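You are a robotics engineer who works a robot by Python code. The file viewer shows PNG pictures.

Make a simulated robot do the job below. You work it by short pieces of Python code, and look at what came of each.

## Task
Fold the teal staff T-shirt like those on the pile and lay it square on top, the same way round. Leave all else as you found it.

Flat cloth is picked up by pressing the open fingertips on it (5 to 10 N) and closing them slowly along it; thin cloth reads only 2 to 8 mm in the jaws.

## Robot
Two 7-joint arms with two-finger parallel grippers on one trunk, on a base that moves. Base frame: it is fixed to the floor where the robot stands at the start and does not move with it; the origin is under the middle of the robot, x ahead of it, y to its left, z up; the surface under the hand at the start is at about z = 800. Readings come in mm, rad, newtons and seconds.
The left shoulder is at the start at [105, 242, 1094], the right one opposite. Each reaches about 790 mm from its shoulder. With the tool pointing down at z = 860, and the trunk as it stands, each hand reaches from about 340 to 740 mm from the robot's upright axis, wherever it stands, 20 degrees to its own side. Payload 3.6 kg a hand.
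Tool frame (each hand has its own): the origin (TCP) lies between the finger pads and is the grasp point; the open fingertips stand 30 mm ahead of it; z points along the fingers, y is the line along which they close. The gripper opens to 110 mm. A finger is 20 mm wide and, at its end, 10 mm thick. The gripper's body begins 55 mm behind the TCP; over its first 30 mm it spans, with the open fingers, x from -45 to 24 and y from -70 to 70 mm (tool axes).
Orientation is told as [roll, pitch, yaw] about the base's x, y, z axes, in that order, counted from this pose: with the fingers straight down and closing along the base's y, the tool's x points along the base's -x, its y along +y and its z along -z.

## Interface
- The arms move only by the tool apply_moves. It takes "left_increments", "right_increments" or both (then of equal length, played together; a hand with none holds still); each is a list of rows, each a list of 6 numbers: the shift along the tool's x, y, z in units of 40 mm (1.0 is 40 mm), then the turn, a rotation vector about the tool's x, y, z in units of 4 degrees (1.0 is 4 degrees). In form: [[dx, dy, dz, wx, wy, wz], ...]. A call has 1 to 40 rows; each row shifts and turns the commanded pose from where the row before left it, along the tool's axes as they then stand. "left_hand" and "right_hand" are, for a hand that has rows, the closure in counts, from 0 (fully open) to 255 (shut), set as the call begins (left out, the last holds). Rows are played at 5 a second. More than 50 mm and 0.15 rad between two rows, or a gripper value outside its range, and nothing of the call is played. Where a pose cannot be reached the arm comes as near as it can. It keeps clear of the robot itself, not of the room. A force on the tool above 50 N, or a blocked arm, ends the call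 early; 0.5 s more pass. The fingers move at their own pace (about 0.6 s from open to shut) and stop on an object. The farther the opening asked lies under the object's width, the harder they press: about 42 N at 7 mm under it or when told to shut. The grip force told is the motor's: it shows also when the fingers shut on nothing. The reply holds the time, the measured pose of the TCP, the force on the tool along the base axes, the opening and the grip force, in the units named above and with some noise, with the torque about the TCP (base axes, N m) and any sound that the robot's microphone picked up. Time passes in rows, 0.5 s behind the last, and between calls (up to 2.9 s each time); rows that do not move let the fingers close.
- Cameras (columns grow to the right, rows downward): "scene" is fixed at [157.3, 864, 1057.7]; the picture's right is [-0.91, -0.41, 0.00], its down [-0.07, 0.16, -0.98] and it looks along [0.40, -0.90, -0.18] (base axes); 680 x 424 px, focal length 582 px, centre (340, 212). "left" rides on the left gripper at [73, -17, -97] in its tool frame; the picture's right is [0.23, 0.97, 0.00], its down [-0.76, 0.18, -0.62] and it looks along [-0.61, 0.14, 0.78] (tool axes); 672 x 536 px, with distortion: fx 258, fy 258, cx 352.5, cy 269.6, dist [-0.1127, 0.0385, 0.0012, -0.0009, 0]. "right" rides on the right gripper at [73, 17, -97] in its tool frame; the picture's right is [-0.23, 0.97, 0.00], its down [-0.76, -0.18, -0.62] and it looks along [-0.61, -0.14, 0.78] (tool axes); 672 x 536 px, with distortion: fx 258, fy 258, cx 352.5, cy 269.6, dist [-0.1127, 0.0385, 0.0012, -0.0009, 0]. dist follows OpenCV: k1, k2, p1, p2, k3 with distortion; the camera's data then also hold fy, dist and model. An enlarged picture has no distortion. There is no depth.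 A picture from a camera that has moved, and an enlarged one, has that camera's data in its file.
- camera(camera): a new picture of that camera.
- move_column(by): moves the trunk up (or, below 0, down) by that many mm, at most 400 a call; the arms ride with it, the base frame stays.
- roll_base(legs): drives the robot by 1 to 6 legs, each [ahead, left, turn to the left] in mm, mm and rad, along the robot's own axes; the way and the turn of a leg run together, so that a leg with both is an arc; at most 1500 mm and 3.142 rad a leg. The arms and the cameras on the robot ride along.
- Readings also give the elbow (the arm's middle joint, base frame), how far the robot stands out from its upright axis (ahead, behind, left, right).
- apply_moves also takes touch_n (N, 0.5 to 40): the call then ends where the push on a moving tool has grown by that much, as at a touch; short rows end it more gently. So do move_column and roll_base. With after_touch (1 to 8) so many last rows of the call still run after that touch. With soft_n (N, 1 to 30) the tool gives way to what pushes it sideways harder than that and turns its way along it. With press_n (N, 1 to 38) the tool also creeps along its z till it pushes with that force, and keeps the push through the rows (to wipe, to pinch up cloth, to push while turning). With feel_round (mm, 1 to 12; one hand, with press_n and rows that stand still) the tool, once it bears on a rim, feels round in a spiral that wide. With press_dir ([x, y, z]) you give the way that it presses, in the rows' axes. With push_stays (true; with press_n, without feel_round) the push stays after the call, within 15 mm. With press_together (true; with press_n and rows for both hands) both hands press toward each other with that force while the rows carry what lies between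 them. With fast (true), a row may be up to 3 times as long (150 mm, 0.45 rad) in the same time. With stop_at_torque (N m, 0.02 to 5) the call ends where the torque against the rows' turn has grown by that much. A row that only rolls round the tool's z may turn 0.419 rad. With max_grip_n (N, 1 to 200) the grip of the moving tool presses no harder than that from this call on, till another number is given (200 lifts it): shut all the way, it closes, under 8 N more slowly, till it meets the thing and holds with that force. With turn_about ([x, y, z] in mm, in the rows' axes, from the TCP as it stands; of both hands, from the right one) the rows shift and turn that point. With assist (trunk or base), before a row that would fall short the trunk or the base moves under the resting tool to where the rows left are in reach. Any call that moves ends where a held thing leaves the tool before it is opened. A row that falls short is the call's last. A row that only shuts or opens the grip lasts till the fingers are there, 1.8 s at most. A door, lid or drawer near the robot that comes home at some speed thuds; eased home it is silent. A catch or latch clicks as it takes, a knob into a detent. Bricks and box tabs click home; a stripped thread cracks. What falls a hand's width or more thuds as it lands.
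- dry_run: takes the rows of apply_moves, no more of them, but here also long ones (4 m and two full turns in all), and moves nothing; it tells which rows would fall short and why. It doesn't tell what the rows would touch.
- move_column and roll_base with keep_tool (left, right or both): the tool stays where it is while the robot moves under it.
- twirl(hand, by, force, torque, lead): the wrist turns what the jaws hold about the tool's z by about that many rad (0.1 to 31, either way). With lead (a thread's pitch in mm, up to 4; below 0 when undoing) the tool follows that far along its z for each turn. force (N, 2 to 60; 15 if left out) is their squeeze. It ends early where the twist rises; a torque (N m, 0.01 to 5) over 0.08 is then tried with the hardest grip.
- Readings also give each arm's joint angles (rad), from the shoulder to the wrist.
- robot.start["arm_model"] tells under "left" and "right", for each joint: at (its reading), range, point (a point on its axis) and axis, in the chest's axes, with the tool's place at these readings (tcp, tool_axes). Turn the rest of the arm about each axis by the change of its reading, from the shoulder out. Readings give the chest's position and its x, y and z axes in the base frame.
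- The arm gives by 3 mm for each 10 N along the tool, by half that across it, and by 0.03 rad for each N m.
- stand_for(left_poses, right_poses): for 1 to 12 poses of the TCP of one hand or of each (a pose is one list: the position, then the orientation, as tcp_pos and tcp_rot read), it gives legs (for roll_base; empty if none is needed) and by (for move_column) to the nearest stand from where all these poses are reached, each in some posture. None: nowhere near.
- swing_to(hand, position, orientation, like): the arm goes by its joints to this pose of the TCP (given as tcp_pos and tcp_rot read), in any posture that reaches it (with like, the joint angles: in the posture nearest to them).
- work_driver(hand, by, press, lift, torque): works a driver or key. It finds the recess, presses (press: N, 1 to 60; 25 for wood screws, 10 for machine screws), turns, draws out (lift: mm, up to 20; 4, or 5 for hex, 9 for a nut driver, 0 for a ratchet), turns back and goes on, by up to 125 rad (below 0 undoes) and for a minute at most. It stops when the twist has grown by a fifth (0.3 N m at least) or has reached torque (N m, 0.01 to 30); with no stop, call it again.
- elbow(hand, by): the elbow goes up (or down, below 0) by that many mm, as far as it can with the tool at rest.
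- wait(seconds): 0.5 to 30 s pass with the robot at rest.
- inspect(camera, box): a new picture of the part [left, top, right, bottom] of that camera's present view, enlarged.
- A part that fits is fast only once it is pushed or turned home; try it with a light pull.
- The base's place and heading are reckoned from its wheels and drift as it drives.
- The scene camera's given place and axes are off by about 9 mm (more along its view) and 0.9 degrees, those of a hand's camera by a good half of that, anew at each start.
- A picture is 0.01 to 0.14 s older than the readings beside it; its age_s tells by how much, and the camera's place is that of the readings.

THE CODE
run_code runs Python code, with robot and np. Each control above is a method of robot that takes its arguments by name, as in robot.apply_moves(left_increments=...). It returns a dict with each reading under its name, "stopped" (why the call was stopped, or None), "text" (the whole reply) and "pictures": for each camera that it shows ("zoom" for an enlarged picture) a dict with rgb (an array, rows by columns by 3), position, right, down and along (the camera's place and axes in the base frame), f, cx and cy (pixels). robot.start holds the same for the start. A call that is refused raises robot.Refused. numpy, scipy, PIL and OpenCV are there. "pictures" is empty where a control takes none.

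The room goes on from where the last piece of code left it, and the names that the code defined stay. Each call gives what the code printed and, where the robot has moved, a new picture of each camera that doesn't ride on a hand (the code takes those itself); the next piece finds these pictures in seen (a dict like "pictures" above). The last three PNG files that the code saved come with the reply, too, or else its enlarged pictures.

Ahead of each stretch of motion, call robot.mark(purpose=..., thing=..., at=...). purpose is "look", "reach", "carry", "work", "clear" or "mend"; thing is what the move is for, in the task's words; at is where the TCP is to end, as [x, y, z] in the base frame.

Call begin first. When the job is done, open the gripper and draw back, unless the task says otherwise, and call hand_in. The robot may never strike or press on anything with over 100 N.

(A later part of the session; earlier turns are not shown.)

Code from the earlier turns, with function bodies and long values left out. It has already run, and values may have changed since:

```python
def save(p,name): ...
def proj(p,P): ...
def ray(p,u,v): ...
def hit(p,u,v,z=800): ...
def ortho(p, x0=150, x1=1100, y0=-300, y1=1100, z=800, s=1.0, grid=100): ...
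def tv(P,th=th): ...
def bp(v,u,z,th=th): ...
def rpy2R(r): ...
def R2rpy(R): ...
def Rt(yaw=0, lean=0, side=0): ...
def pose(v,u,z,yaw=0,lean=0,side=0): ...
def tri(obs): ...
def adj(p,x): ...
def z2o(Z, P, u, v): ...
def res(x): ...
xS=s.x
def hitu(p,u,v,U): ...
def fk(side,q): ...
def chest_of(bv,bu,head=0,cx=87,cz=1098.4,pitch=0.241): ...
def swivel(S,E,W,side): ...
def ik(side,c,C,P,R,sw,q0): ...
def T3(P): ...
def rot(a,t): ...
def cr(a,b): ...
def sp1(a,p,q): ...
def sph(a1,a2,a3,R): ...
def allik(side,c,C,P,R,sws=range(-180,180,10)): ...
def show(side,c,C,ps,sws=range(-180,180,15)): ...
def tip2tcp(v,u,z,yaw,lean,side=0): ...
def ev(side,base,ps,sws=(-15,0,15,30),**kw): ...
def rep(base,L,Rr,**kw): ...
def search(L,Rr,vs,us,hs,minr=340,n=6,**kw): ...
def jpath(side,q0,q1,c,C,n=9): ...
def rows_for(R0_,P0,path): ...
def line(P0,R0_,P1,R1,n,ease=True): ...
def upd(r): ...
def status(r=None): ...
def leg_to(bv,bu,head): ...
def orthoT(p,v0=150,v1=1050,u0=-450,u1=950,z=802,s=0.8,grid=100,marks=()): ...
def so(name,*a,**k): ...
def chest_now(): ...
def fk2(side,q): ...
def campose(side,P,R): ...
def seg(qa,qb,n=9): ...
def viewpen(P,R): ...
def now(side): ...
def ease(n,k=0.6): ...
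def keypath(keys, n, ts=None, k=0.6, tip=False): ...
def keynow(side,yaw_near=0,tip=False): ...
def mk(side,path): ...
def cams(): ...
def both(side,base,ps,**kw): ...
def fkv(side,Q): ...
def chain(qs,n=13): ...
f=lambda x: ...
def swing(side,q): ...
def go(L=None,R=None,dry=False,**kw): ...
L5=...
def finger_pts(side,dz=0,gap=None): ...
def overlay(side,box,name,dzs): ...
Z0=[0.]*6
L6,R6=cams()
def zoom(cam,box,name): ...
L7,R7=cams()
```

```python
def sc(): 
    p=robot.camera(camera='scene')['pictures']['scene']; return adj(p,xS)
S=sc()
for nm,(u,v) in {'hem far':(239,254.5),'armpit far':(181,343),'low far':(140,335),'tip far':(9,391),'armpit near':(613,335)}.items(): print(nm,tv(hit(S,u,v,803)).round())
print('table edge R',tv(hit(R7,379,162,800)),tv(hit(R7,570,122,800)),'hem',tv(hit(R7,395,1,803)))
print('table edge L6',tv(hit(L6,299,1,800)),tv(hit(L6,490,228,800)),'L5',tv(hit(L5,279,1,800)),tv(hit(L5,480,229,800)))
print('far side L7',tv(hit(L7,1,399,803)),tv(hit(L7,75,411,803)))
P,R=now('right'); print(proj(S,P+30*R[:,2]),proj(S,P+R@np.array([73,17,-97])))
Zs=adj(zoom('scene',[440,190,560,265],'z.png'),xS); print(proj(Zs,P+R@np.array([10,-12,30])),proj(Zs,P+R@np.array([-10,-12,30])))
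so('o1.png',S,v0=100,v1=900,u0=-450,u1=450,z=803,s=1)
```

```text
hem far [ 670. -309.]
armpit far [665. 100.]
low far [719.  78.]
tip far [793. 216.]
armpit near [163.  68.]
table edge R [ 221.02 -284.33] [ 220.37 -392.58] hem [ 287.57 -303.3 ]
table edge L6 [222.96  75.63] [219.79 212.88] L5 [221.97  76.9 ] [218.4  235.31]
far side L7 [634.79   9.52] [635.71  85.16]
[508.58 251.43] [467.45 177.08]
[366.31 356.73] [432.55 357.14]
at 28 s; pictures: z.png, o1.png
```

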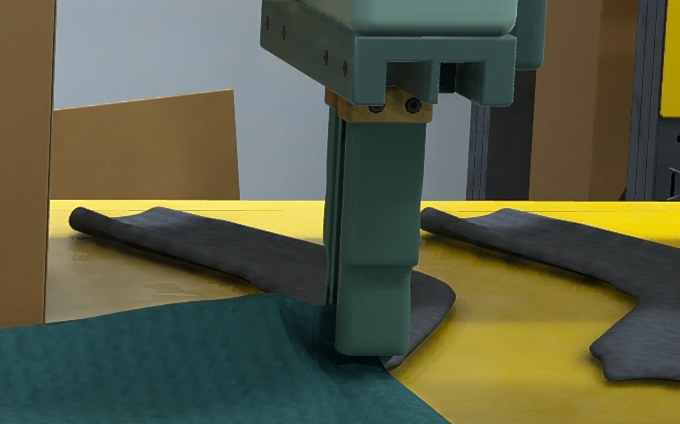

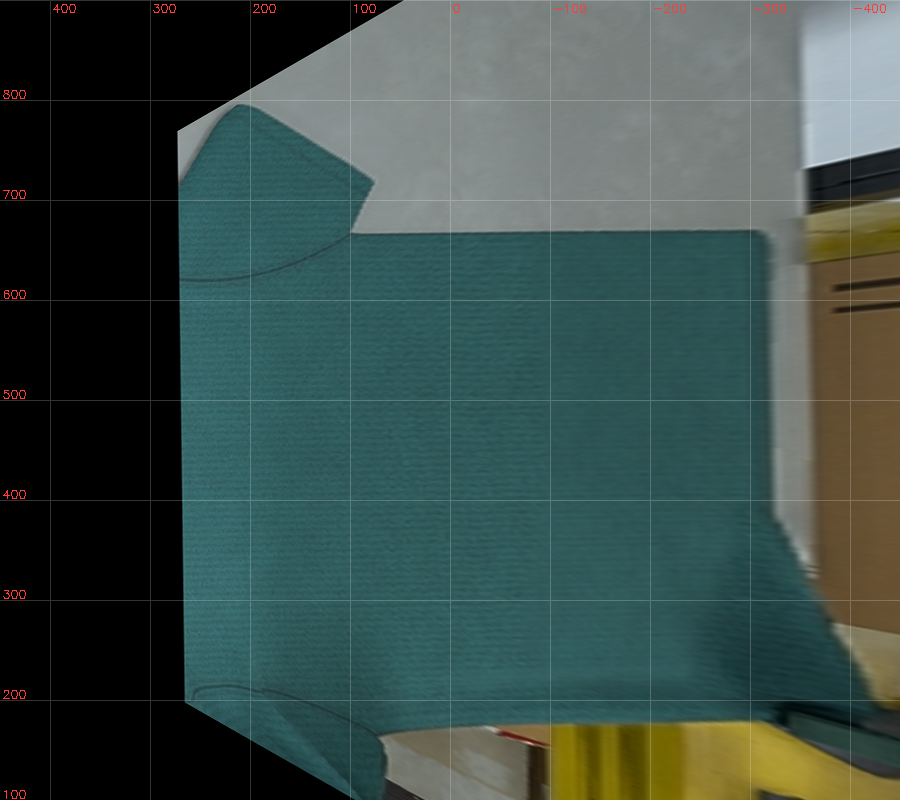

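```python
for base in ((-30,240,-15),(0,250,-20)):
    both('left',base,(335,162,958,0,0)); both('left',base,(438,165,822,-30,-35)); both('left',base,(438,165,822,-30,-50))
    both('right',base,(338,-262,842,-180,0)); both('right',base,(347,-265,822,-180,-30)); both('right',base,(347,-265,822,-180,-40))
```

```text
left (-30, 240, -15) (335, 162, 958, 0, 0) d 358 
      sw 0 q [ 1.95  0.29 -1.41  2.07 -2.06  2.07 -1.78] mg 0.45 el [ 444.  428. 1141.]
      sw 15 q [ 2.18  0.3  -1.63  2.07  2.44 -1.75  2.54] mg 0.42 el [ 429.  435. 1202.]
left (-30, 240, -15) (438, 165, 822, -30, -35) d 521 
      sw -30 q [ 1.36  0.22 -1.12  1.25 -2.52  2.54  2.91] mg 0.10 el [421. 415. 971.]
      sw -15 q [ 1.51  0.27 -1.37  1.25  2.64 -2.24  1.55] mg 0.22 el [ 435.  424. 1007.]
left (-30, 240, -15) (438, 165, 822, -30, -50) d 565 
      sw -15 q [ 1.48  0.16 -1.38  0.91 -2.14  2.51  2.73] mg 0.27 el [428. 390. 999.]
      sw 45 q [ 1.89  0.03 -2.38  0.91 -2.76 -2.    0.89] mg 0.10 el [ 434.  354. 1098.]
right (-30, 240, -15) (338, -262, 842, -180, 0) d 409 
      sw 0 q [ 1.65  1.25 -1.48  1.85 -2.22  1.85 -0.25] mg 0.64 el [  57. -330. 1077.]
      sw -15 q [ 1.14  1.16 -0.83  1.85  2.11 -2.16 -2.08] mg 0.67 el [  58. -322. 1019.]
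right (-30, 240, -15) (347, -265, 822, -180, -30) d 516 
      sw 15 q [ 1.84  0.83 -1.89  1.28 -2.19  2.26 -0.64] mg 0.60 el [ 179. -285. 1091.]
      sw 15 q [ 1.84  0.83 -1.89  1.28  2.58 -2.26 -2.15] mg 0.28 el [ 179. -285. 1091.]
right (-30, 240, -15) (347, -265, 822, -180, -40) d 547 
      sw 30 q [ 1.9   0.64 -2.18  1.06 -2.03  2.32 -0.81] mg 0.39 el [ 221. -252. 1102.]
      sw 15 q [ 1.76  0.7  -1.86  1.06  2.81 -2.59 -2.  ] mg 0.06 el [ 211. -260. 1072.]
left (0, 250, -20) (335, 162, 958, 0, 0) d 329 
      sw -15 q [ 1.73  0.26 -1.19  2.18 -2.38  2.46 -1.81] mg 0.33 el [ 490.  385. 1079.]
      sw 30 q [ 2.42  0.3  -1.81  2.18  2.46 -1.45  2.49] mg 0.33 el [ 444.  416. 1263.]
left (0, 250, -20) (438, 165, 822, -30, -35) d 480 
      sw 0 q [ 1.65  0.44 -1.63  1.49 -1.7   1.88 -2.9 ] mg 0.10 el [ 491.  442. 1045.]
      sw -15 q [ 1.46  0.43 -1.35  1.49  2.59 -2.13  1.64] mg 0.27 el [481. 442. 999.]
left (0, 250, -20) (438, 165, 822, -30, -50) d 523 
      sw 45 q [ 1.99  0.18 -2.41  1.24 -0.79  1.72  2.91] mg 0.09 el [ 485.  370. 1128.]
      none
right (0, 250, -20) (338, -262, 842, -180, 0) d 408 
      sw 0 q [ 1.68  1.19 -1.51  1.85 -2.22  1.85 -0.27] mg 0.64 el [  56. -324. 1077.]
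      sw -15 q [ 1.21  1.11 -0.91  1.85  2.11 -2.16 -2.1 ] mg 0.66 el [  57. -315. 1019.]
right (0, 250, -20) (347, -265, 822, -180, -30) d 514 
      sw 15 q [ 1.84  0.77 -1.89  1.3  -2.2   2.26 -0.66] mg 0.60 el [ 179. -281. 1091.]
      sw 15 q [ 1.84  0.77 -1.89  1.3   2.57 -2.26 -2.17] mg 0.29 el [ 179. -281. 1091.]
right (0, 250, -20) (347, -265, 822, -180, -40) d 545 
      sw 30 q [ 1.9   0.58 -2.17  1.08 -2.04  2.32 -0.81] mg 0.39 el [ 222. -250. 1103.]
      sw 15 q [ 1.76  0.64 -1.86  1.08  2.79 -2.58 -2.01] mg 0.07 el [ 211. -258. 1073.]
at 28 s; pictures: none, as the robot has not moved
```

```python
robot.mark(purpose='work',thing='teal staff T-shirt',at=bp(335,162,988))
n=10
r=go(keypath([keynow('left',0,True),(132,162,902,22,0),(200,162,955,8,0)],n,tip=True),keypath([keynow('right',-180,True),(203,-262,842,-180,0)],n,tip=True))
if r:
    Sa=sc(); save(Sa,'s.png')
    status(robot.roll_base(legs=[[128,0,0]]))
    L8,R8=cams()
```

```text
left max step mm 21 deg 3.2
right max step mm 3 deg 0.1
stopped: None
left joints allow a turn about the tool's z of: [5.585, -1.396]|right joints allow a turn about the tool's z of: [3.316, -2.618]
t 31.2 base [-329.  241.] -0.5 chest [-242.  238. 1099.] pitch 13.8
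left tcp [198.2 161.5 984.9] tip [198.3 161.5 954.9] F [0.0, 0.1, 0.0] gap 4.3 grip 26.6 elbow [  86.  419. 1111.] q [ 1.84 -0.09 -1.32  1.17  2.32 -2.27  2.23]
right tcp [ 200.4 -262.3  872.8] tip [ 200.4 -262.5  842.8] F [0.3, 0.3, -0.1] gap 3.6 grip 26.1 elbow [ -82. -284. 1118.] q [ 2.07  1.17 -2.03  1.39 -1.93  1.64 -0.32]
stopped: None
t 33.6 base [-199.  237.] -0.3 chest [-112.  237. 1099.] pitch 13.8
left tcp [328.3 160.8 985.1] tip [328.4 160.8 955.1] F [-0.2, -0.3, -0.7] gap 4.3 grip 26.4 elbow [ 216.  420. 1113.] q [ 1.84 -0.09 -1.32  1.17  2.32 -2.27  2.23]
right tcp [ 330.5 -262.8  873.1] tip [ 330.4 -263.   843.1] F [-0.6, -0.2, 0.2] gap 3.6 grip 25.8 elbow [  44. -284. 1119.] q [ 2.07  1.17 -2.03  1.39 -1.93  1.64 -0.32]
at 34 s; pictures: scene, s.png, l.png, r.png
```

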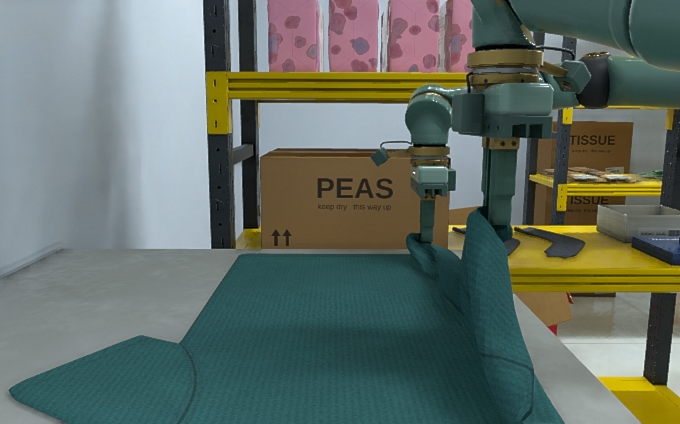

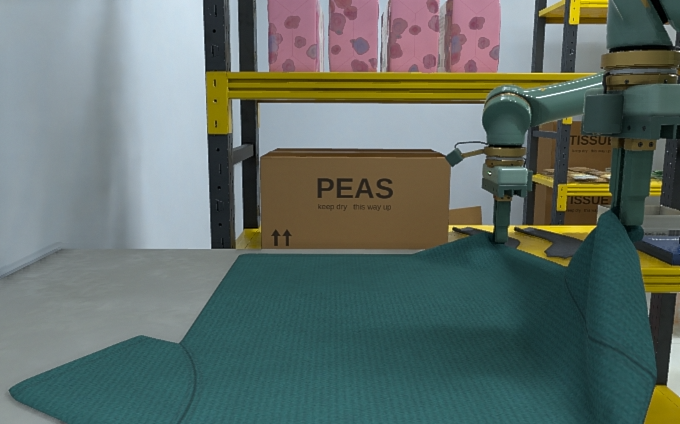

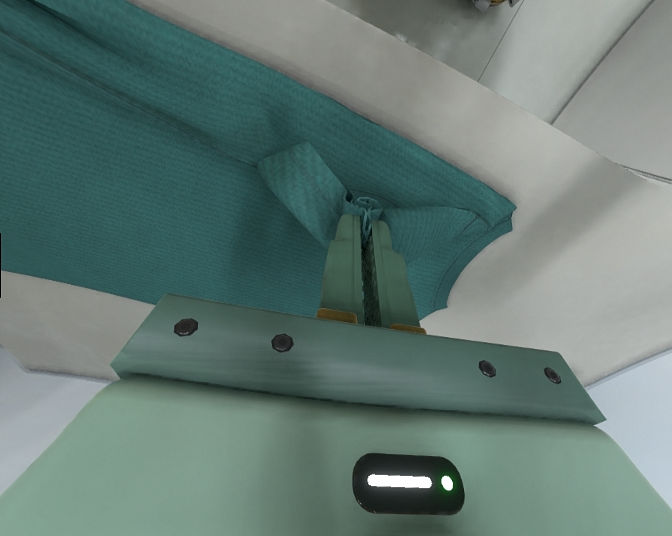

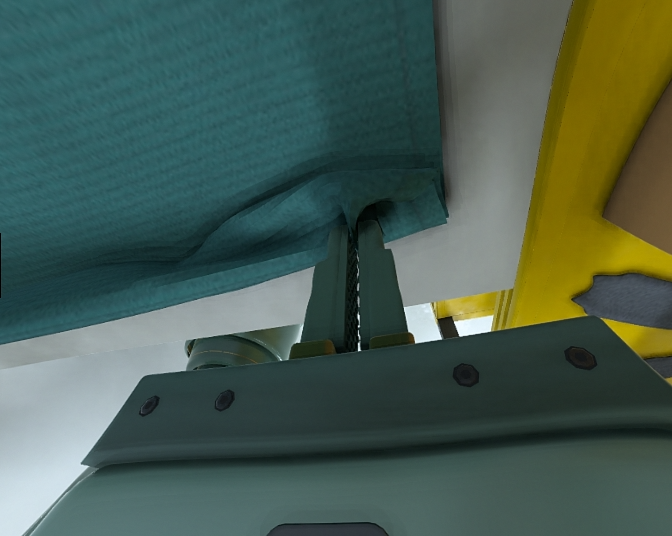

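```python
so('o1.png',L8,v0=150,v1=750,u0=-400,u1=450,z=806,s=1.2,grid=50); so('o2.png',R8,v0=150,v1=550,u0=-420,u1=200,z=808,s=1.6,grid=50)
zoom('scene',[370,190,590,424],'z.png');
```

```text
at 35 s; pictures: o1.png, o2.png, z.png
```

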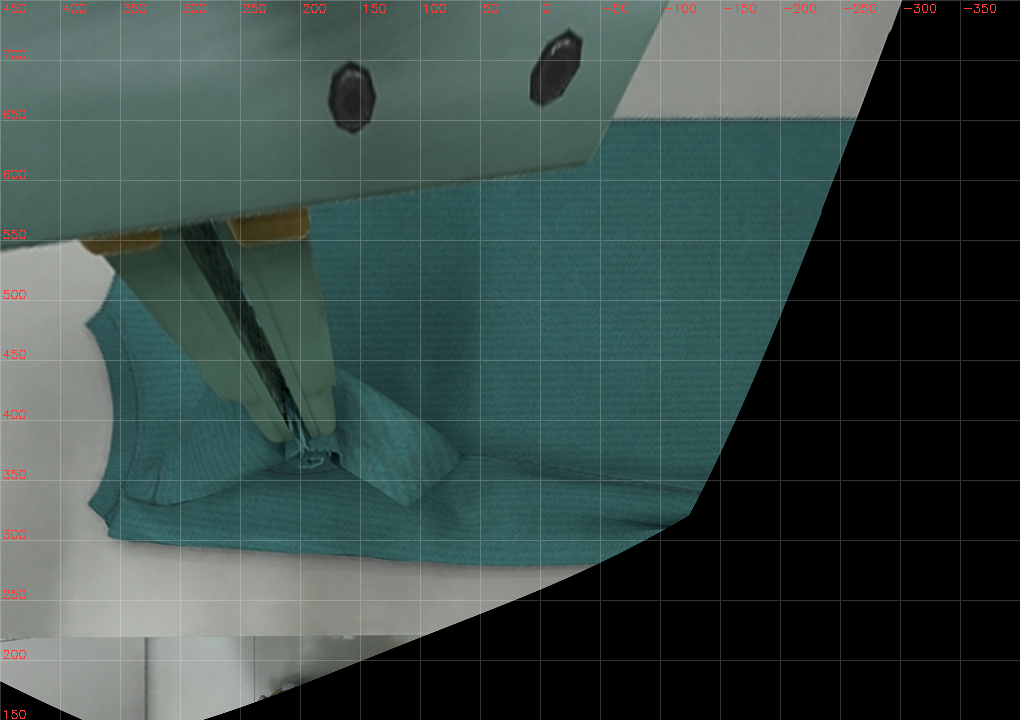

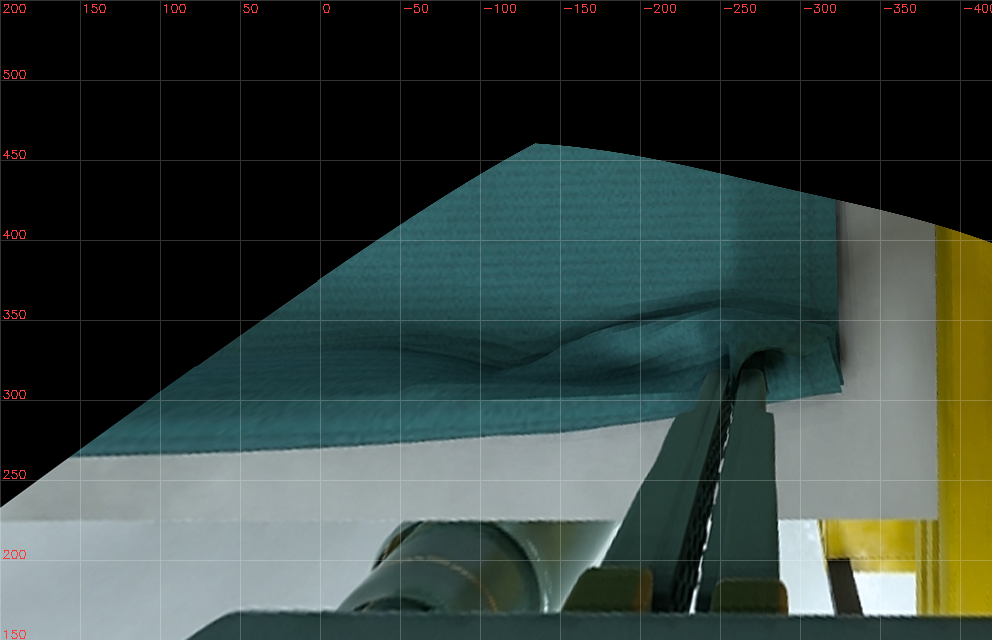

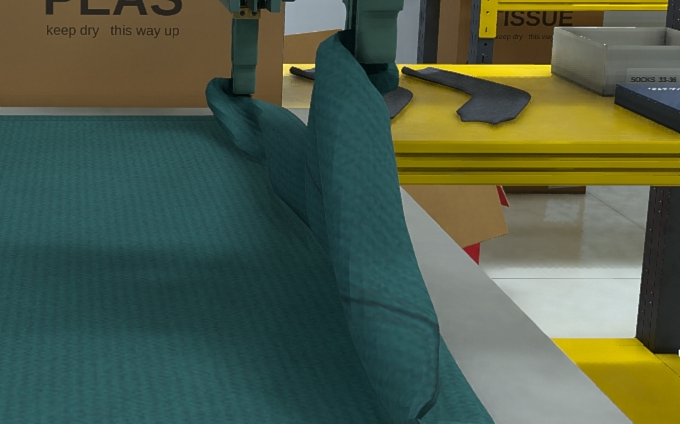

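```python
for base in ((-30,240,-15),(-10,230,-25),(-20,200,-10)):
    for ln in (-45,-55,-65):
        both('right',base,(318,-263,845,-180,ln))
    for ln,yw in ((-45,-30),(-55,-30),(-55,-10)):
        both('left',base,(420,165,830,yw,ln))
```

```text
right (-30, 240, -15) (318, -263, 845, -180, -45) d 532 
      sw 30 q [ 1.96  0.7  -2.21  1.18 -2.11  2.46 -0.86] mg 0.36 el [ 208. -263. 1115.]
      none
right (-30, 240, -15) (318, -263, 845, -180, -55) d 559 
      sw 45 q [ 1.94  0.52 -2.44  0.96 -2.06  2.61 -1.12] mg 0.13 el [ 245. -227. 1108.]
      none
right (-30, 240, -15) (318, -263, 845, -180, -65) d 584 
      none
      none
left (-30, 240, -15) (420, 165, 830, -30, -45) d 534 
      sw -30 q [ 1.36  0.2  -1.12  1.16 -2.46  2.64  2.82] mg 0.18 el [419. 408. 969.]
      sw -15 q [ 1.49  0.25 -1.38  1.16  2.85 -2.34  1.59] mg 0.02 el [ 433.  416. 1002.]
left (-30, 240, -15) (420, 165, 830, -30, -55) d 561 
      sw -15 q [ 1.47  0.17 -1.38  0.94 -2.09  2.55  2.75] mg 0.26 el [427. 394. 994.]
      sw 45 q [ 1.89  0.03 -2.39  0.94 -2.67 -2.04  0.92] mg 0.18 el [ 435.  356. 1097.]
left (-30, 240, -15) (420, 165, 830, -10, -55) d 561 
      none
      sw 45 q [ 1.89  0.03 -2.39  0.94 -2.67 -2.04  1.27] mg 0.18 el [ 435.  356. 1097.]
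right (-10, 230, -25) (318, -263, 845, -180, -45) d 549 
      sw 30 q [ 1.91  0.43 -2.15  1.05 -2.15  2.53 -0.93] mg 0.34 el [ 204. -256. 1106.]
      none
right (-10, 230, -25) (318, -263, 845, -180, -55) d 577 
      sw 45 q [ 1.87  0.25 -2.39  0.79 -2.2   2.77 -1.31] mg 0.09 el [ 239. -216. 1091.]
      none
right (-10, 230, -25) (318, -263, 845, -180, -65) d 602 
      none
      none
left (-10, 230, -25) (420, 165, 830, -30, -45) d 468 
      sw 0 q [ 1.6   0.63 -1.6   1.56 -1.6   1.94 -2.97] mg 0.03 el [ 494.  438. 1036.]
      sw -15 q [ 1.38  0.61 -1.29  1.56  2.77 -2.19  1.66] mg 0.10 el [481. 439. 988.]
left (-10, 230, -25) (420, 165, 830, -30, -55) d 496 
      sw 45 q [ 2.03  0.37 -2.46  1.4  -0.76  1.69  2.89] mg 0.11 el [ 496.  365. 1137.]
      none
left (-10, 230, -25) (420, 165, 830, -10, -55) d 496 
      sw 0 q [ 1.55  0.58 -1.6   1.4  -1.56  2.08 -2.79] mg 0.21 el [ 492.  425. 1021.]
      none
right (-20, 200, -10) (318, -263, 845, -180, -45) d 487 
      sw 30 q [ 2.07  0.85 -2.3   1.45 -1.95  2.31 -0.58] mg 0.27 el [ 220. -312. 1131.]
      none
right (-20, 200, -10) (318, -263, 845, -180, -55) d 516 
      sw 30 q [ 1.93  0.77 -2.22  1.29 -2.2   2.66 -0.89] mg 0.20 el [ 244. -296. 1105.]
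      none
right (-20, 200, -10) (318, -263, 845, -180, -65) d 541 
      sw 45 q [ 1.93  0.6  -2.46  1.11 -2.16  2.8  -1.15] mg 0.06 el [ 279. -262. 1102.]
      sw 45 q [ 1.93  0.6  -2.46  1.11 -2.83 -2.8  -1.82] mg 0.03 el [ 279. -262. 1102.]
left (-20, 200, -10) (420, 165, 830, -30, -45) d 528 
      sw -30 q [ 1.35  0.19 -1.14  1.2  -2.53  2.72  2.73] mg 0.15 el [411. 403. 966.]
      none
left (-20, 200, -10) (420, 165, 830, -30, -55) d 556 
      sw -15 q [ 1.46  0.16 -1.4   0.99 -2.14  2.6   2.69] mg 0.26 el [421. 389. 993.]
      sw 45 q [ 1.9   0.01 -2.38  0.99 -2.7  -2.04  0.89] mg 0.16 el [ 431.  349. 1102.]
left (-20, 200, -10) (420, 165, 830, -10, -55) d 556 
      none
      sw 45 q [ 1.9   0.01 -2.38  0.99 -2.7  -2.04  1.24] mg 0.16 el [ 431.  349. 1102.]
at 35 s; pictures: none, as the robot has not moved
```

```python
robot.mark(purpose='work',thing='teal staff T-shirt',at=bp(435,165,860))
status(robot.roll_base(legs=[leg_to(-32,240,-15)],keep_tool='both'))
n=14
print(keynow('left',0,True),keynow('right',-180,True))
PL=keypath([keynow('left',0,True),(380,163,908,-10,-16),(412,165,845,-24,-35)],n,tip=True)
PR=keypath([keynow('right',-180,True),(322,-264,840,-180,-48)],n,tip=True)
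r=go(PL,PR)
if r: L9,R9=cams()
```

```text
stopped: None
t 38.5 base [-33. 237.] -14.6 chest [  53.  217. 1099.] pitch 13.7
left tcp [330.1 161.  986.5] tip [330.3 161.  956.5] F [-0.9, 0.4, -0.1] gap 4.3 grip 26.9 elbow [ 440.  429. 1151.] q [ 1.98  0.29 -1.45  2.08  2.46 -2.01  2.89]
right tcp [ 333.9 -262.2  873.8] tip [ 334.  -262.4  843.8] F [0.2, -0.1, 0.1] gap 3.6 grip 26.1 elbow [  56. -330. 1120.] q [ 2.09  1.24 -2.01  1.87 -2.04  1.66 -0.15]
(np.float64(330.2669676651642), np.float64(161.03007046653903), np.float64(956.5002549995587), np.float64(8.887706375827321), np.float64(0.23528341667030175), np.float64(-0.021199217154426096)) (np.float64(333.98892168369326), np.float64(-262.3678540205518), np.float64(843.80059999728), np.float64(-179.72992441069437), np.float64(0.11621072382761288), np.float64(-0.34323071779776093))
left max step mm 14 deg 4.6
right max step mm 2 deg 4.6
stopped: None
left joints allow a turn about the tool's z of: [5.236, -1.571]|right joints allow a turn about the tool's z of: [4.189, -2.094]
t 42.5 base [-33. 237.] -14.6 chest [  53.  217. 1098.] pitch 13.8
left tcp [428.4 163.1 868.9] tip [411.2 163.  844.3] F [-0.3, 0.1, 0.0] gap 4.3 grip 26.3 elbow [ 433.  434. 1012.] q [ 1.52  0.3  -1.35  1.39  2.67 -2.24  1.78]
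right tcp [ 346.1 -264.1  859.8] tip [ 323.8 -264.2  839.8] F [-0.2, 0.5, 0.2] gap 3.6 grip 26.0 elbow [ 229. -241. 1122.] q [ 1.99  0.59 -2.39  1.08 -1.94  2.4  -0.9 ]
at 43 s; pictures: scene, l.png, r.png
```

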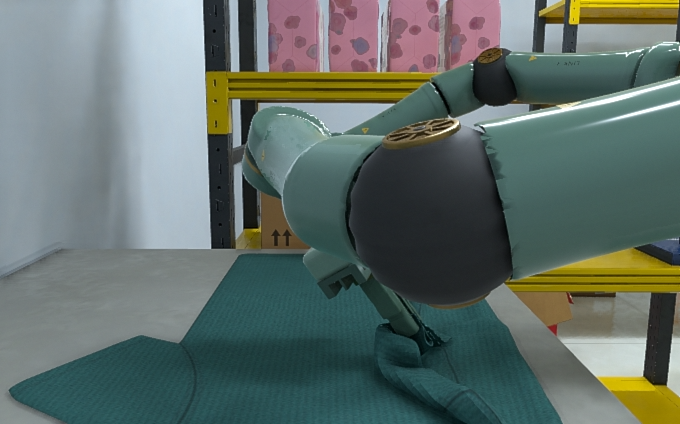

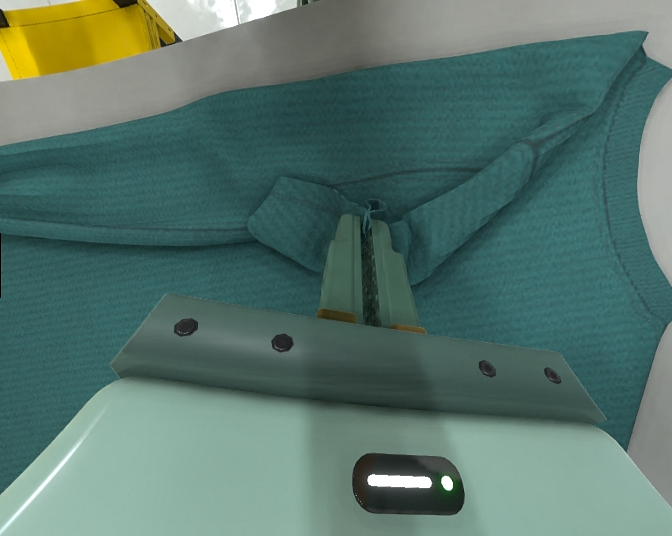

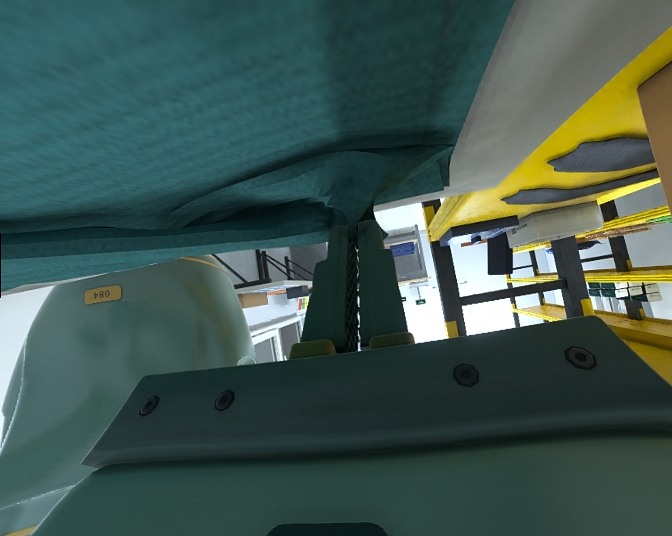

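```python
so('o1.png',L9,v0=180,v1=620,u0=-400,u1=450,z=808,s=1.4,grid=50)
zoom('scene',[340,270,590,424],'z.png'); zoom('right',[150,110,480,290],'z2.png');
```

```text
at 43 s; pictures: o1.png, z.png, z2.png
```

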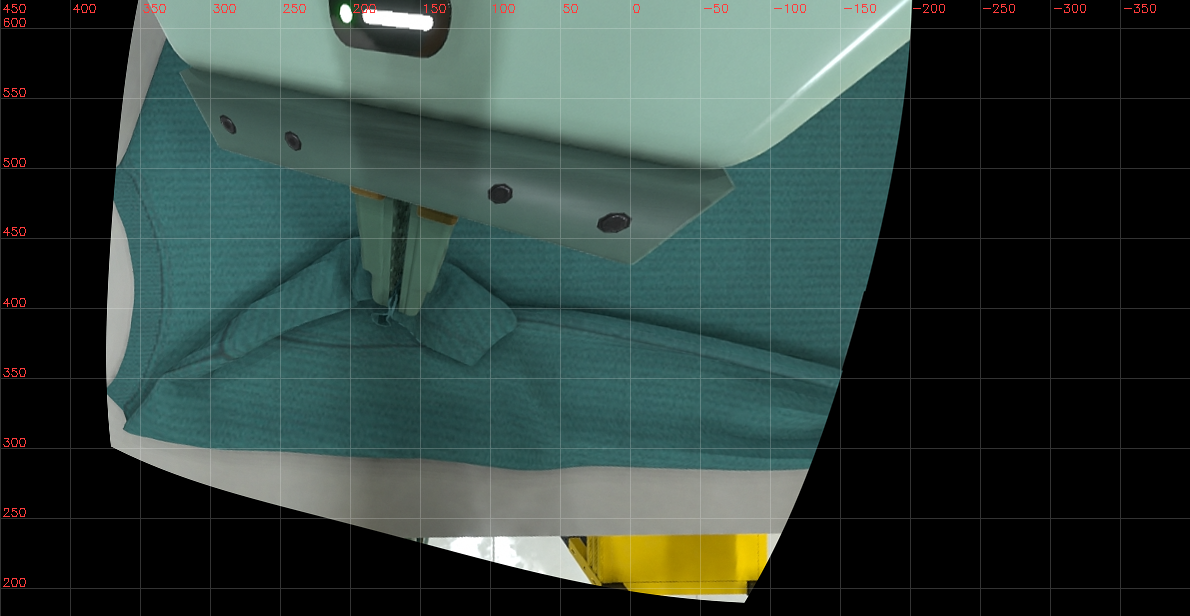

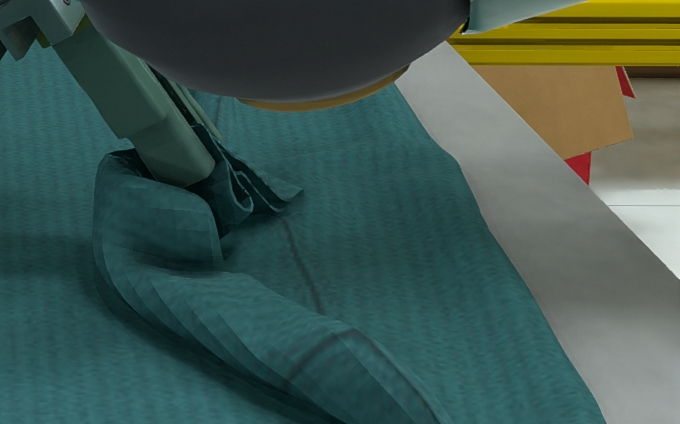

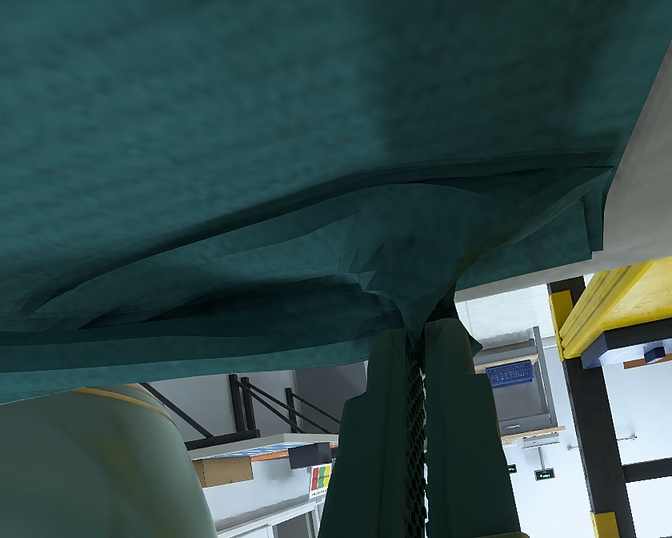

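```python
n=12
PL=keypath([keynow('left',0,True),(335,170,910,-10,-30),(228,178,925,8,-25)],n,tip=True)
PR=keypath([keynow('right',-180,True),(275,-264,868,-180,-45),(222,-264,852,-180,-40)],n,tip=True)
robot.mark(purpose='mend',thing='teal staff T-shirt',at=bp(240,178,950))
r=go(PL,PR)
if r: 
    L10,R10=cams(); zoom('scene',[400,200,680,424],'z.png')
```

```text
left max step mm 22 deg 3.7
right max step mm 12 deg 1.0
stopped: None
left joints allow a turn about the tool's z of: [6.283, -1.047]|right joints allow a turn about the tool's z of: [3.84, -2.443]
t 45.5 base [-33. 237.] -14.6 chest [  53.  217. 1099.] pitch 13.8
left tcp [238.8 179.5 953.1] tip [226.1 179.5 925.9] F [0.3, 0.4, -0.6] gap 4.3 grip 26.5 elbow [ 444.  442. 1101.] q [ 1.82  0.33 -1.47  2.19  2.53 -1.7   2.76]
right tcp [ 240.3 -263.4  875.4] tip [ 221.  -263.4  852.5] F [-0.2, 0.7, 0.7] gap 3.6 grip 26.3 elbow [ 101. -319. 1131.] q [ 2.14  1.08 -2.25  1.73 -2.12  2.33 -0.55]
at 46 s; pictures: scene, l.png, r.png, z.png
```

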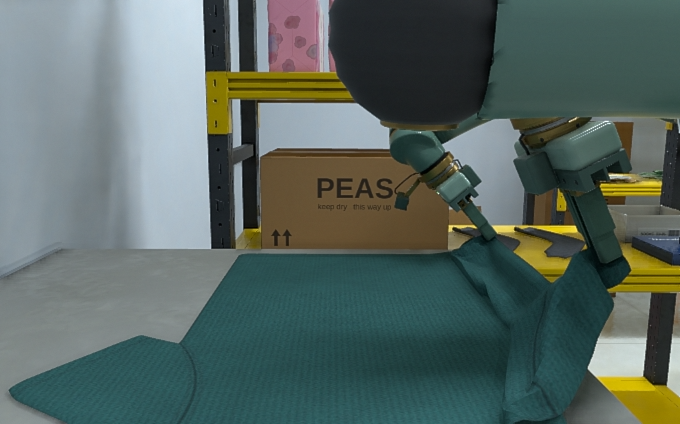

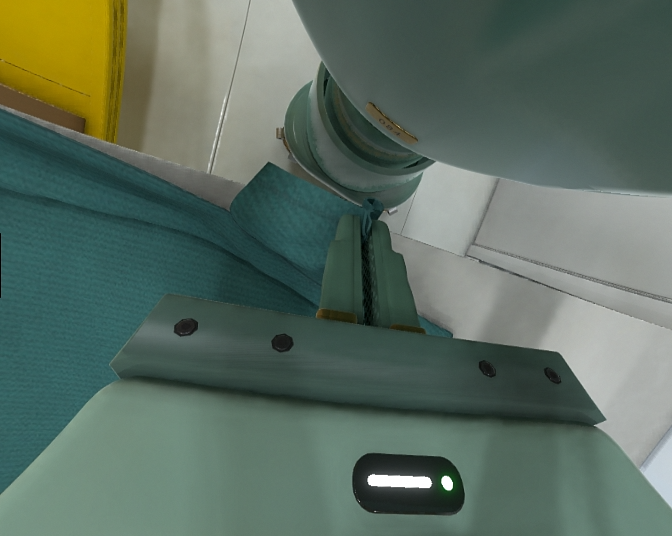

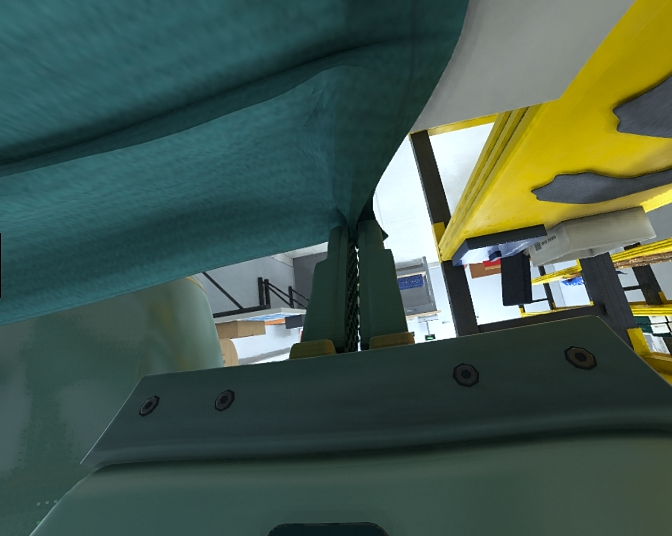

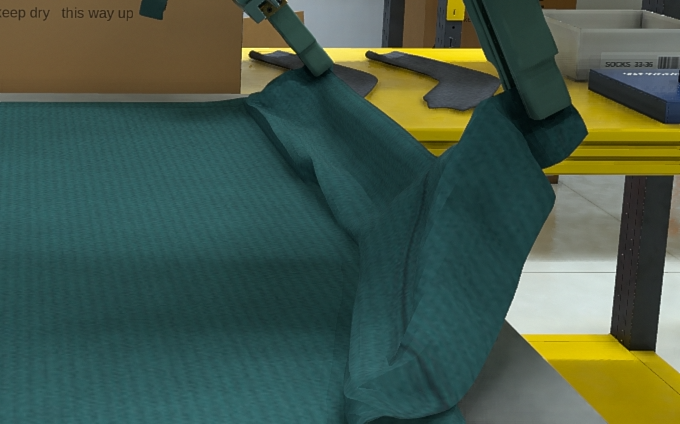

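```python
n=5
PL=keypath([keynow('left',0,True),(212,180,972,12,-25)],n,tip=True)
PR=keypath([keynow('right',-180,True),(200,-264,872,-180,-40)],n,tip=True)
robot.mark(purpose='mend',thing='teal staff T-shirt',at=bp(225,180,999))
r=go(PL,PR)
if r: 
    L10,R10=cams(); zoom('scene',[400,170,680,424],'z.png')
```

```text
left max step mm 13 deg 1.2
right max step mm 8 deg 0.1
stopped: None
left joints allow a turn about the tool's z of: [6.283, -0.698]|right joints allow a turn about the tool's z of: [3.84, -2.443]
t 47.4 base [-33. 237.] -14.6 chest [  53.  217. 1097.] pitch 13.8
left tcp [228.4 179.4 999. ] tip [215.7 179.4 971.8] F [0.5, 0.0, -0.4] gap 4.3 grip 27.1 elbow [ 437.  441. 1168.] q [ 2.06  0.32 -1.51  2.19  2.69 -1.58  2.75]
right tcp [ 218.7 -264.8  895. ] tip [ 199.4 -264.7  872. ] F [0.1, 1.2, -1.1] gap 3.6 grip 26.4 elbow [  75. -323. 1138.] q [ 2.25  1.16 -2.3   1.82 -2.17  2.4  -0.59]
at 48 s; pictures: scene, l.png, r.png, z.png
```

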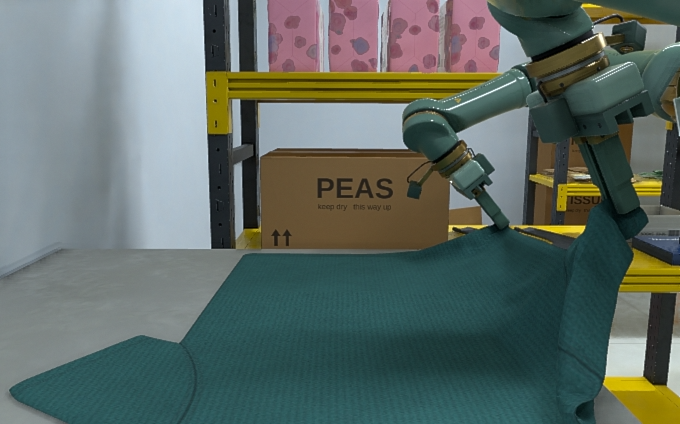

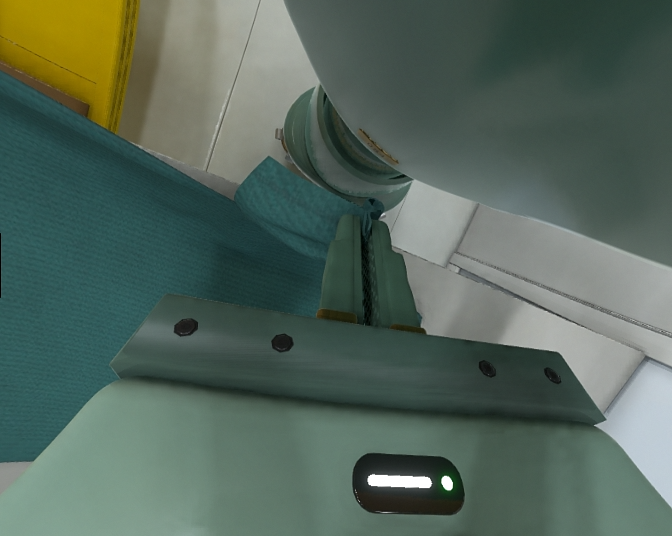

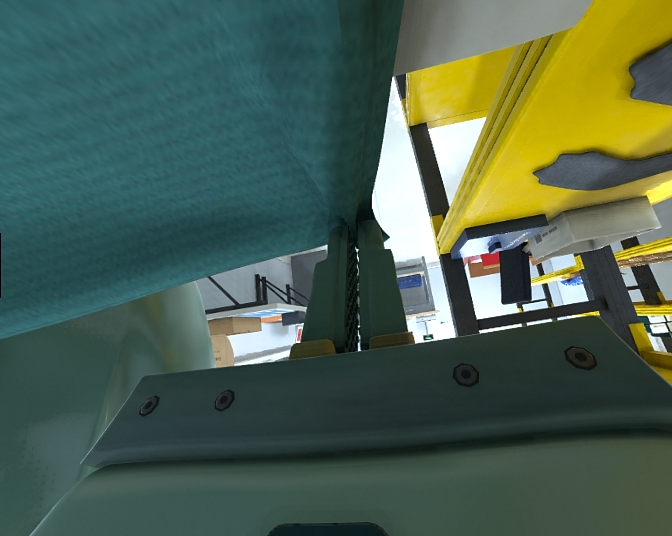

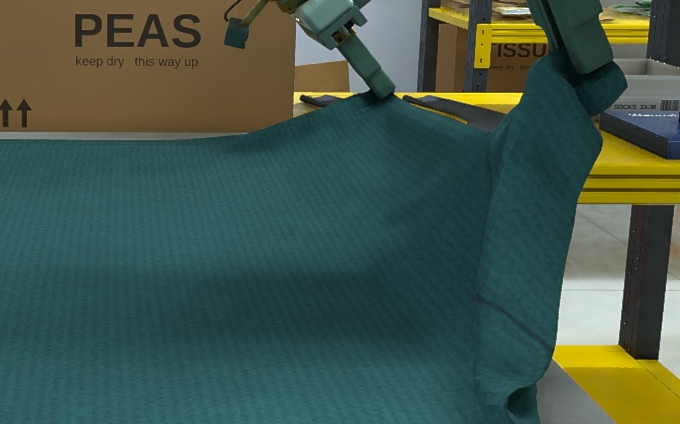

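```python
n=15
PL=keypath([keynow('left',0,True),(228,180,935,8,-26),(295,178,908,-6,-30),(366,176,852,-22,-36)],n,tip=True)
PR=keypath([keynow('right',-180,True),(212,-264,848,-180,-42),(255,-264,852,-180,-47),(296,-264,842,-180,-50)],n,tip=True,ts=[0,0.28,0.62,1])
robot.mark(purpose='work',thing='teal staff T-shirt',at=bp(384,176,876))
r=go(PL,PR)
if r: 
    L11,R11=cams(); so('o1.png',L11,v0=180,v1=620,u0=-400,u1=450,z=806,s=1.4,grid=50)
```

```text
left max step mm 19 deg 3.7
right max step mm 14 deg 1.5
stopped: None
left joints allow a turn about the tool's z of: [5.411, -1.571]|right joints allow a turn about the tool's z of: [4.014, -2.094]
t 51.9 base [-33. 237.] -14.6 chest [  53.  217. 1097.] pitch 13.8
left tcp [380.8 178.1 874.6] tip [363.1 178.  850.3] F [-0.4, 0.9, -0.4] gap 4.3 grip 26.3 elbow [ 438.  467. 1034.] q [ 1.61  0.4  -1.5   1.64  2.66 -1.97  1.77]
right tcp [ 320.7 -263.2  862.1] tip [ 297.9 -263.2  842.6] F [0.2, -0.7, 0.0] gap 3.6 grip 26.1 elbow [ 208. -261. 1121.] q [ 2.    0.69 -2.34  1.22 -2.02  2.44 -0.85]
at 52 s; pictures: scene, l.png, r.png, o1.png
```

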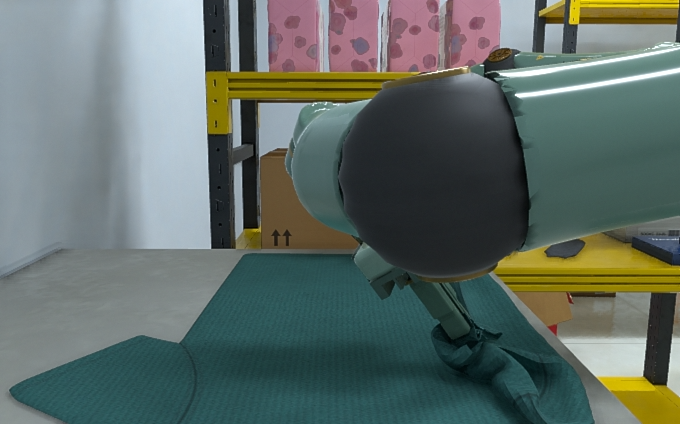

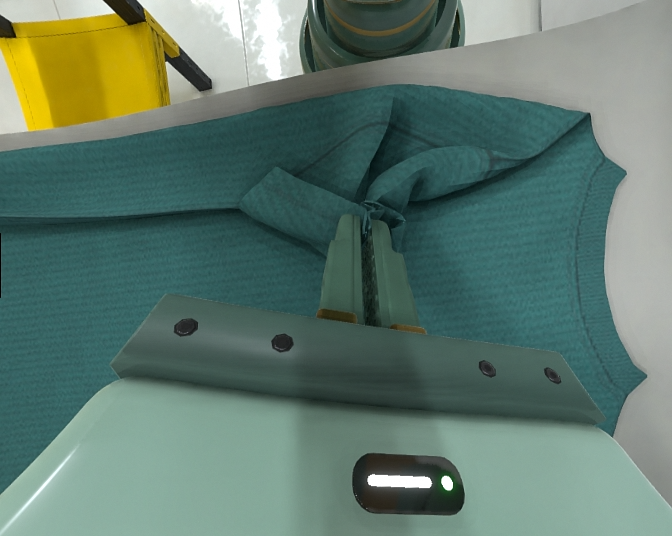

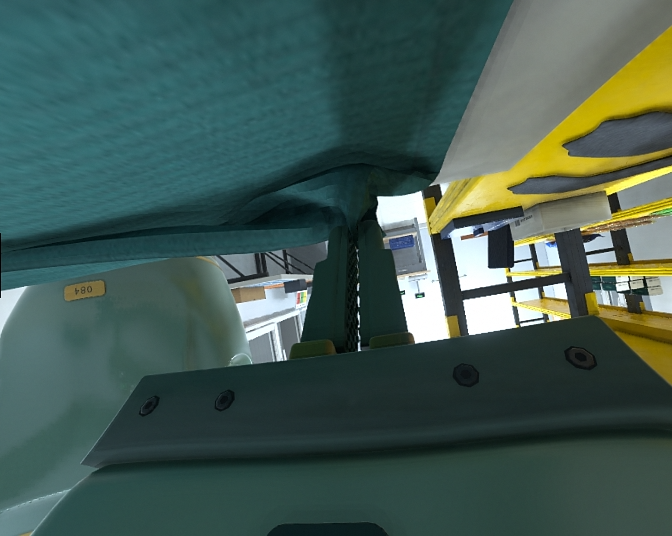

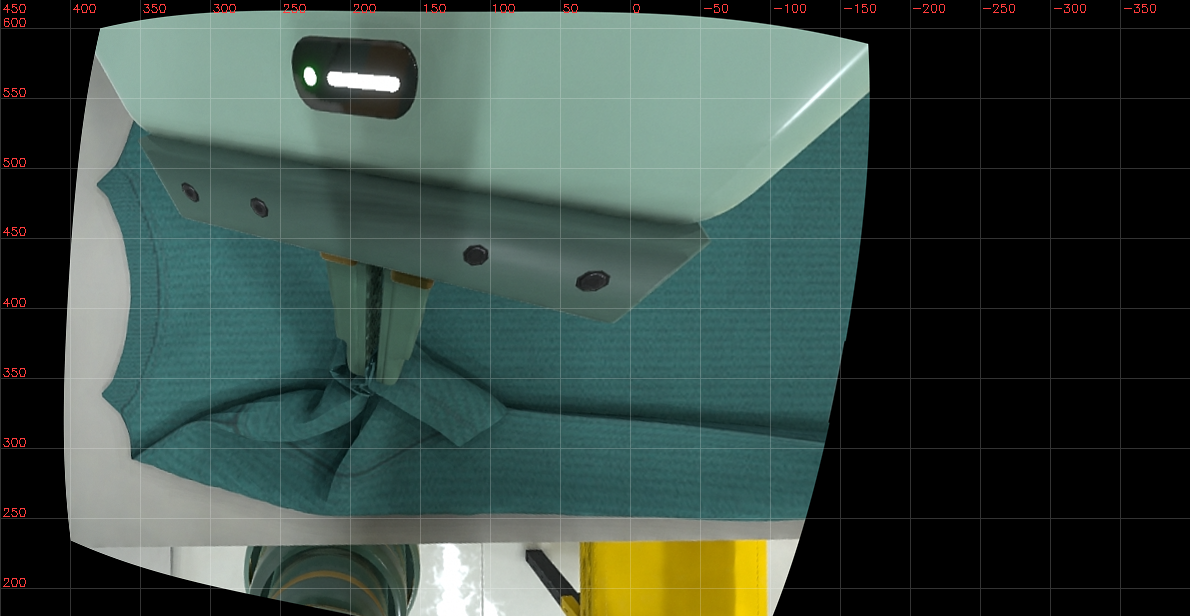

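```python
n=5
PL=keypath([keynow('left',0,True),(397,180,840,-26,-37)],n,tip=True)
PR=keypath([keynow('right',-180,True),(316,-264,838,-180,-50)],n,tip=True)
robot.mark(purpose='work',thing='teal staff T-shirt',at=bp(415,180,864))
r=go(PL,PR)
if r: 
    L11,R11=cams(); so('o1.png',L11,v0=180,v1=620,u0=-400,u1=450,z=806,s=1.4,grid=50)
```

```text
left max step mm 10 deg 1.2
right max step mm 5 deg 0.1
stopped: None
left joints allow a turn about the tool's z of: [5.236, -1.745]|right joints allow a turn about the tool's z of: [4.189, -2.094]
t 54.1 base [-33. 237.] -14.6 chest [  53.  217. 1097.] pitch 13.8
left tcp [416.7 179.6 865.5] tip [398.6 179.7 841.6] F [-0.1, 0.1, -0.1] gap 4.3 grip 27.0 elbow [ 442.  454. 1030.] q [ 1.6   0.37 -1.5   1.46  2.71 -2.08  1.62]
right tcp [ 338.4 -263.7  856.8] tip [ 315.4 -263.8  837.5] F [-0.7, 0.7, -0.1] gap 3.6 grip 25.6 elbow [ 229. -246. 1115.] q [ 1.96  0.61 -2.36  1.08 -2.    2.46 -0.93]
at 54 s; pictures: scene, l.png, r.png, o1.png
```

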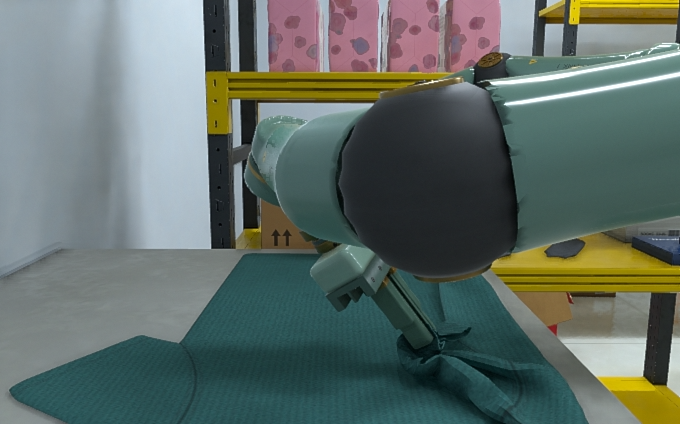

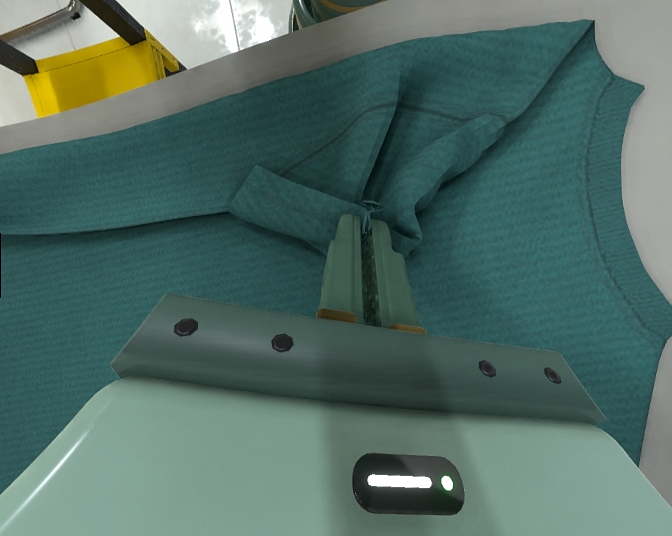

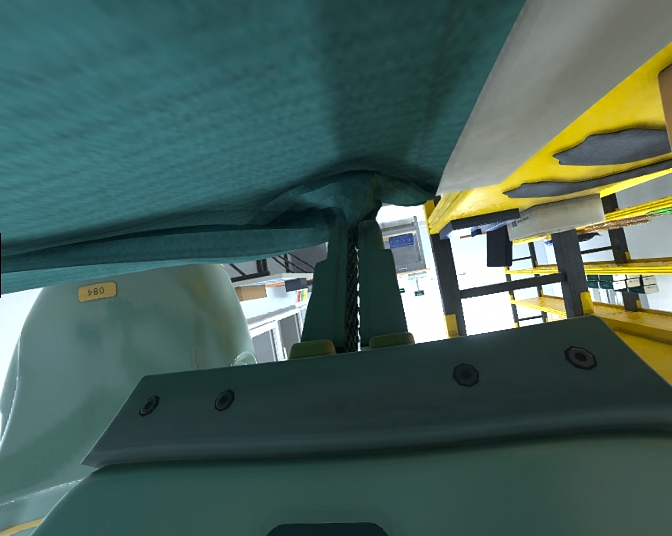

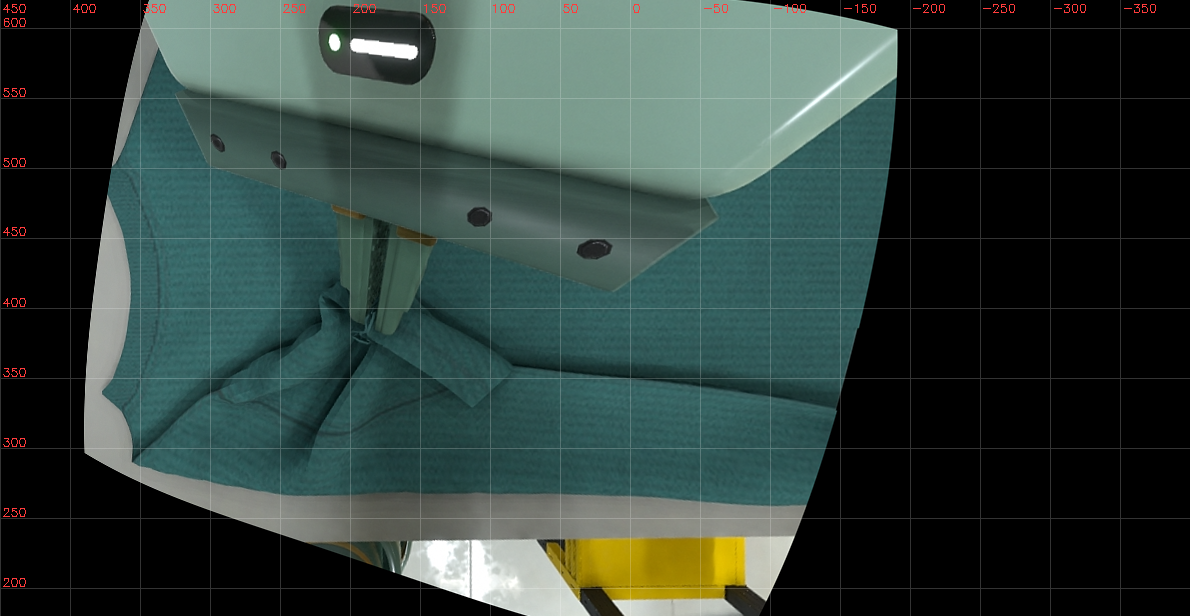

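```python
robot.mark(purpose='clear',thing='teal staff T-shirt',at=bp(425,180,875))
PL=keypath([keynow('left',0,True),(406,180,850,-26,-35)],3,tip=True)
PR=keypath([keynow('right',-180,True),(322,-264,845,-180,-48)],3,tip=True)
r=go(PL,PR,left_hand=160,right_hand=160)
if r: 
    L12,R12=cams(); so('o1.png',L12,v0=180,v1=620,u0=-400,u1=450,z=806,s=1.4,grid=50)
```

```text
left max step mm 5 deg 0.9
right max step mm 4 deg 0.9
stopped: None
left joints allow a turn about the tool's z of: [5.236, -1.745]|right joints allow a turn about the tool's z of: [4.189, -2.094]
t 55.3 base [-33. 237.] -14.6 chest [  52.  218. 1099.] pitch 13.8
left tcp [423.8 180.9 874.3] tip [406.6 180.8 849.7] F [0.0, 0.4, 0.5] gap 41.3 grip 0.0 elbow [ 443.  456. 1036.] q [ 1.61  0.38 -1.47  1.47  2.69 -2.1   1.66]
right tcp [ 344.4 -262.7  865.7] tip [ 322.  -262.8  845.8] F [-0.2, 0.0, -0.4] gap 41.0 grip 0.0 elbow [ 226. -244. 1119.] q [ 1.98  0.61 -2.35  1.08 -2.    2.46 -0.93]
at 55 s; pictures: scene, l.png, r.png, o1.png
```

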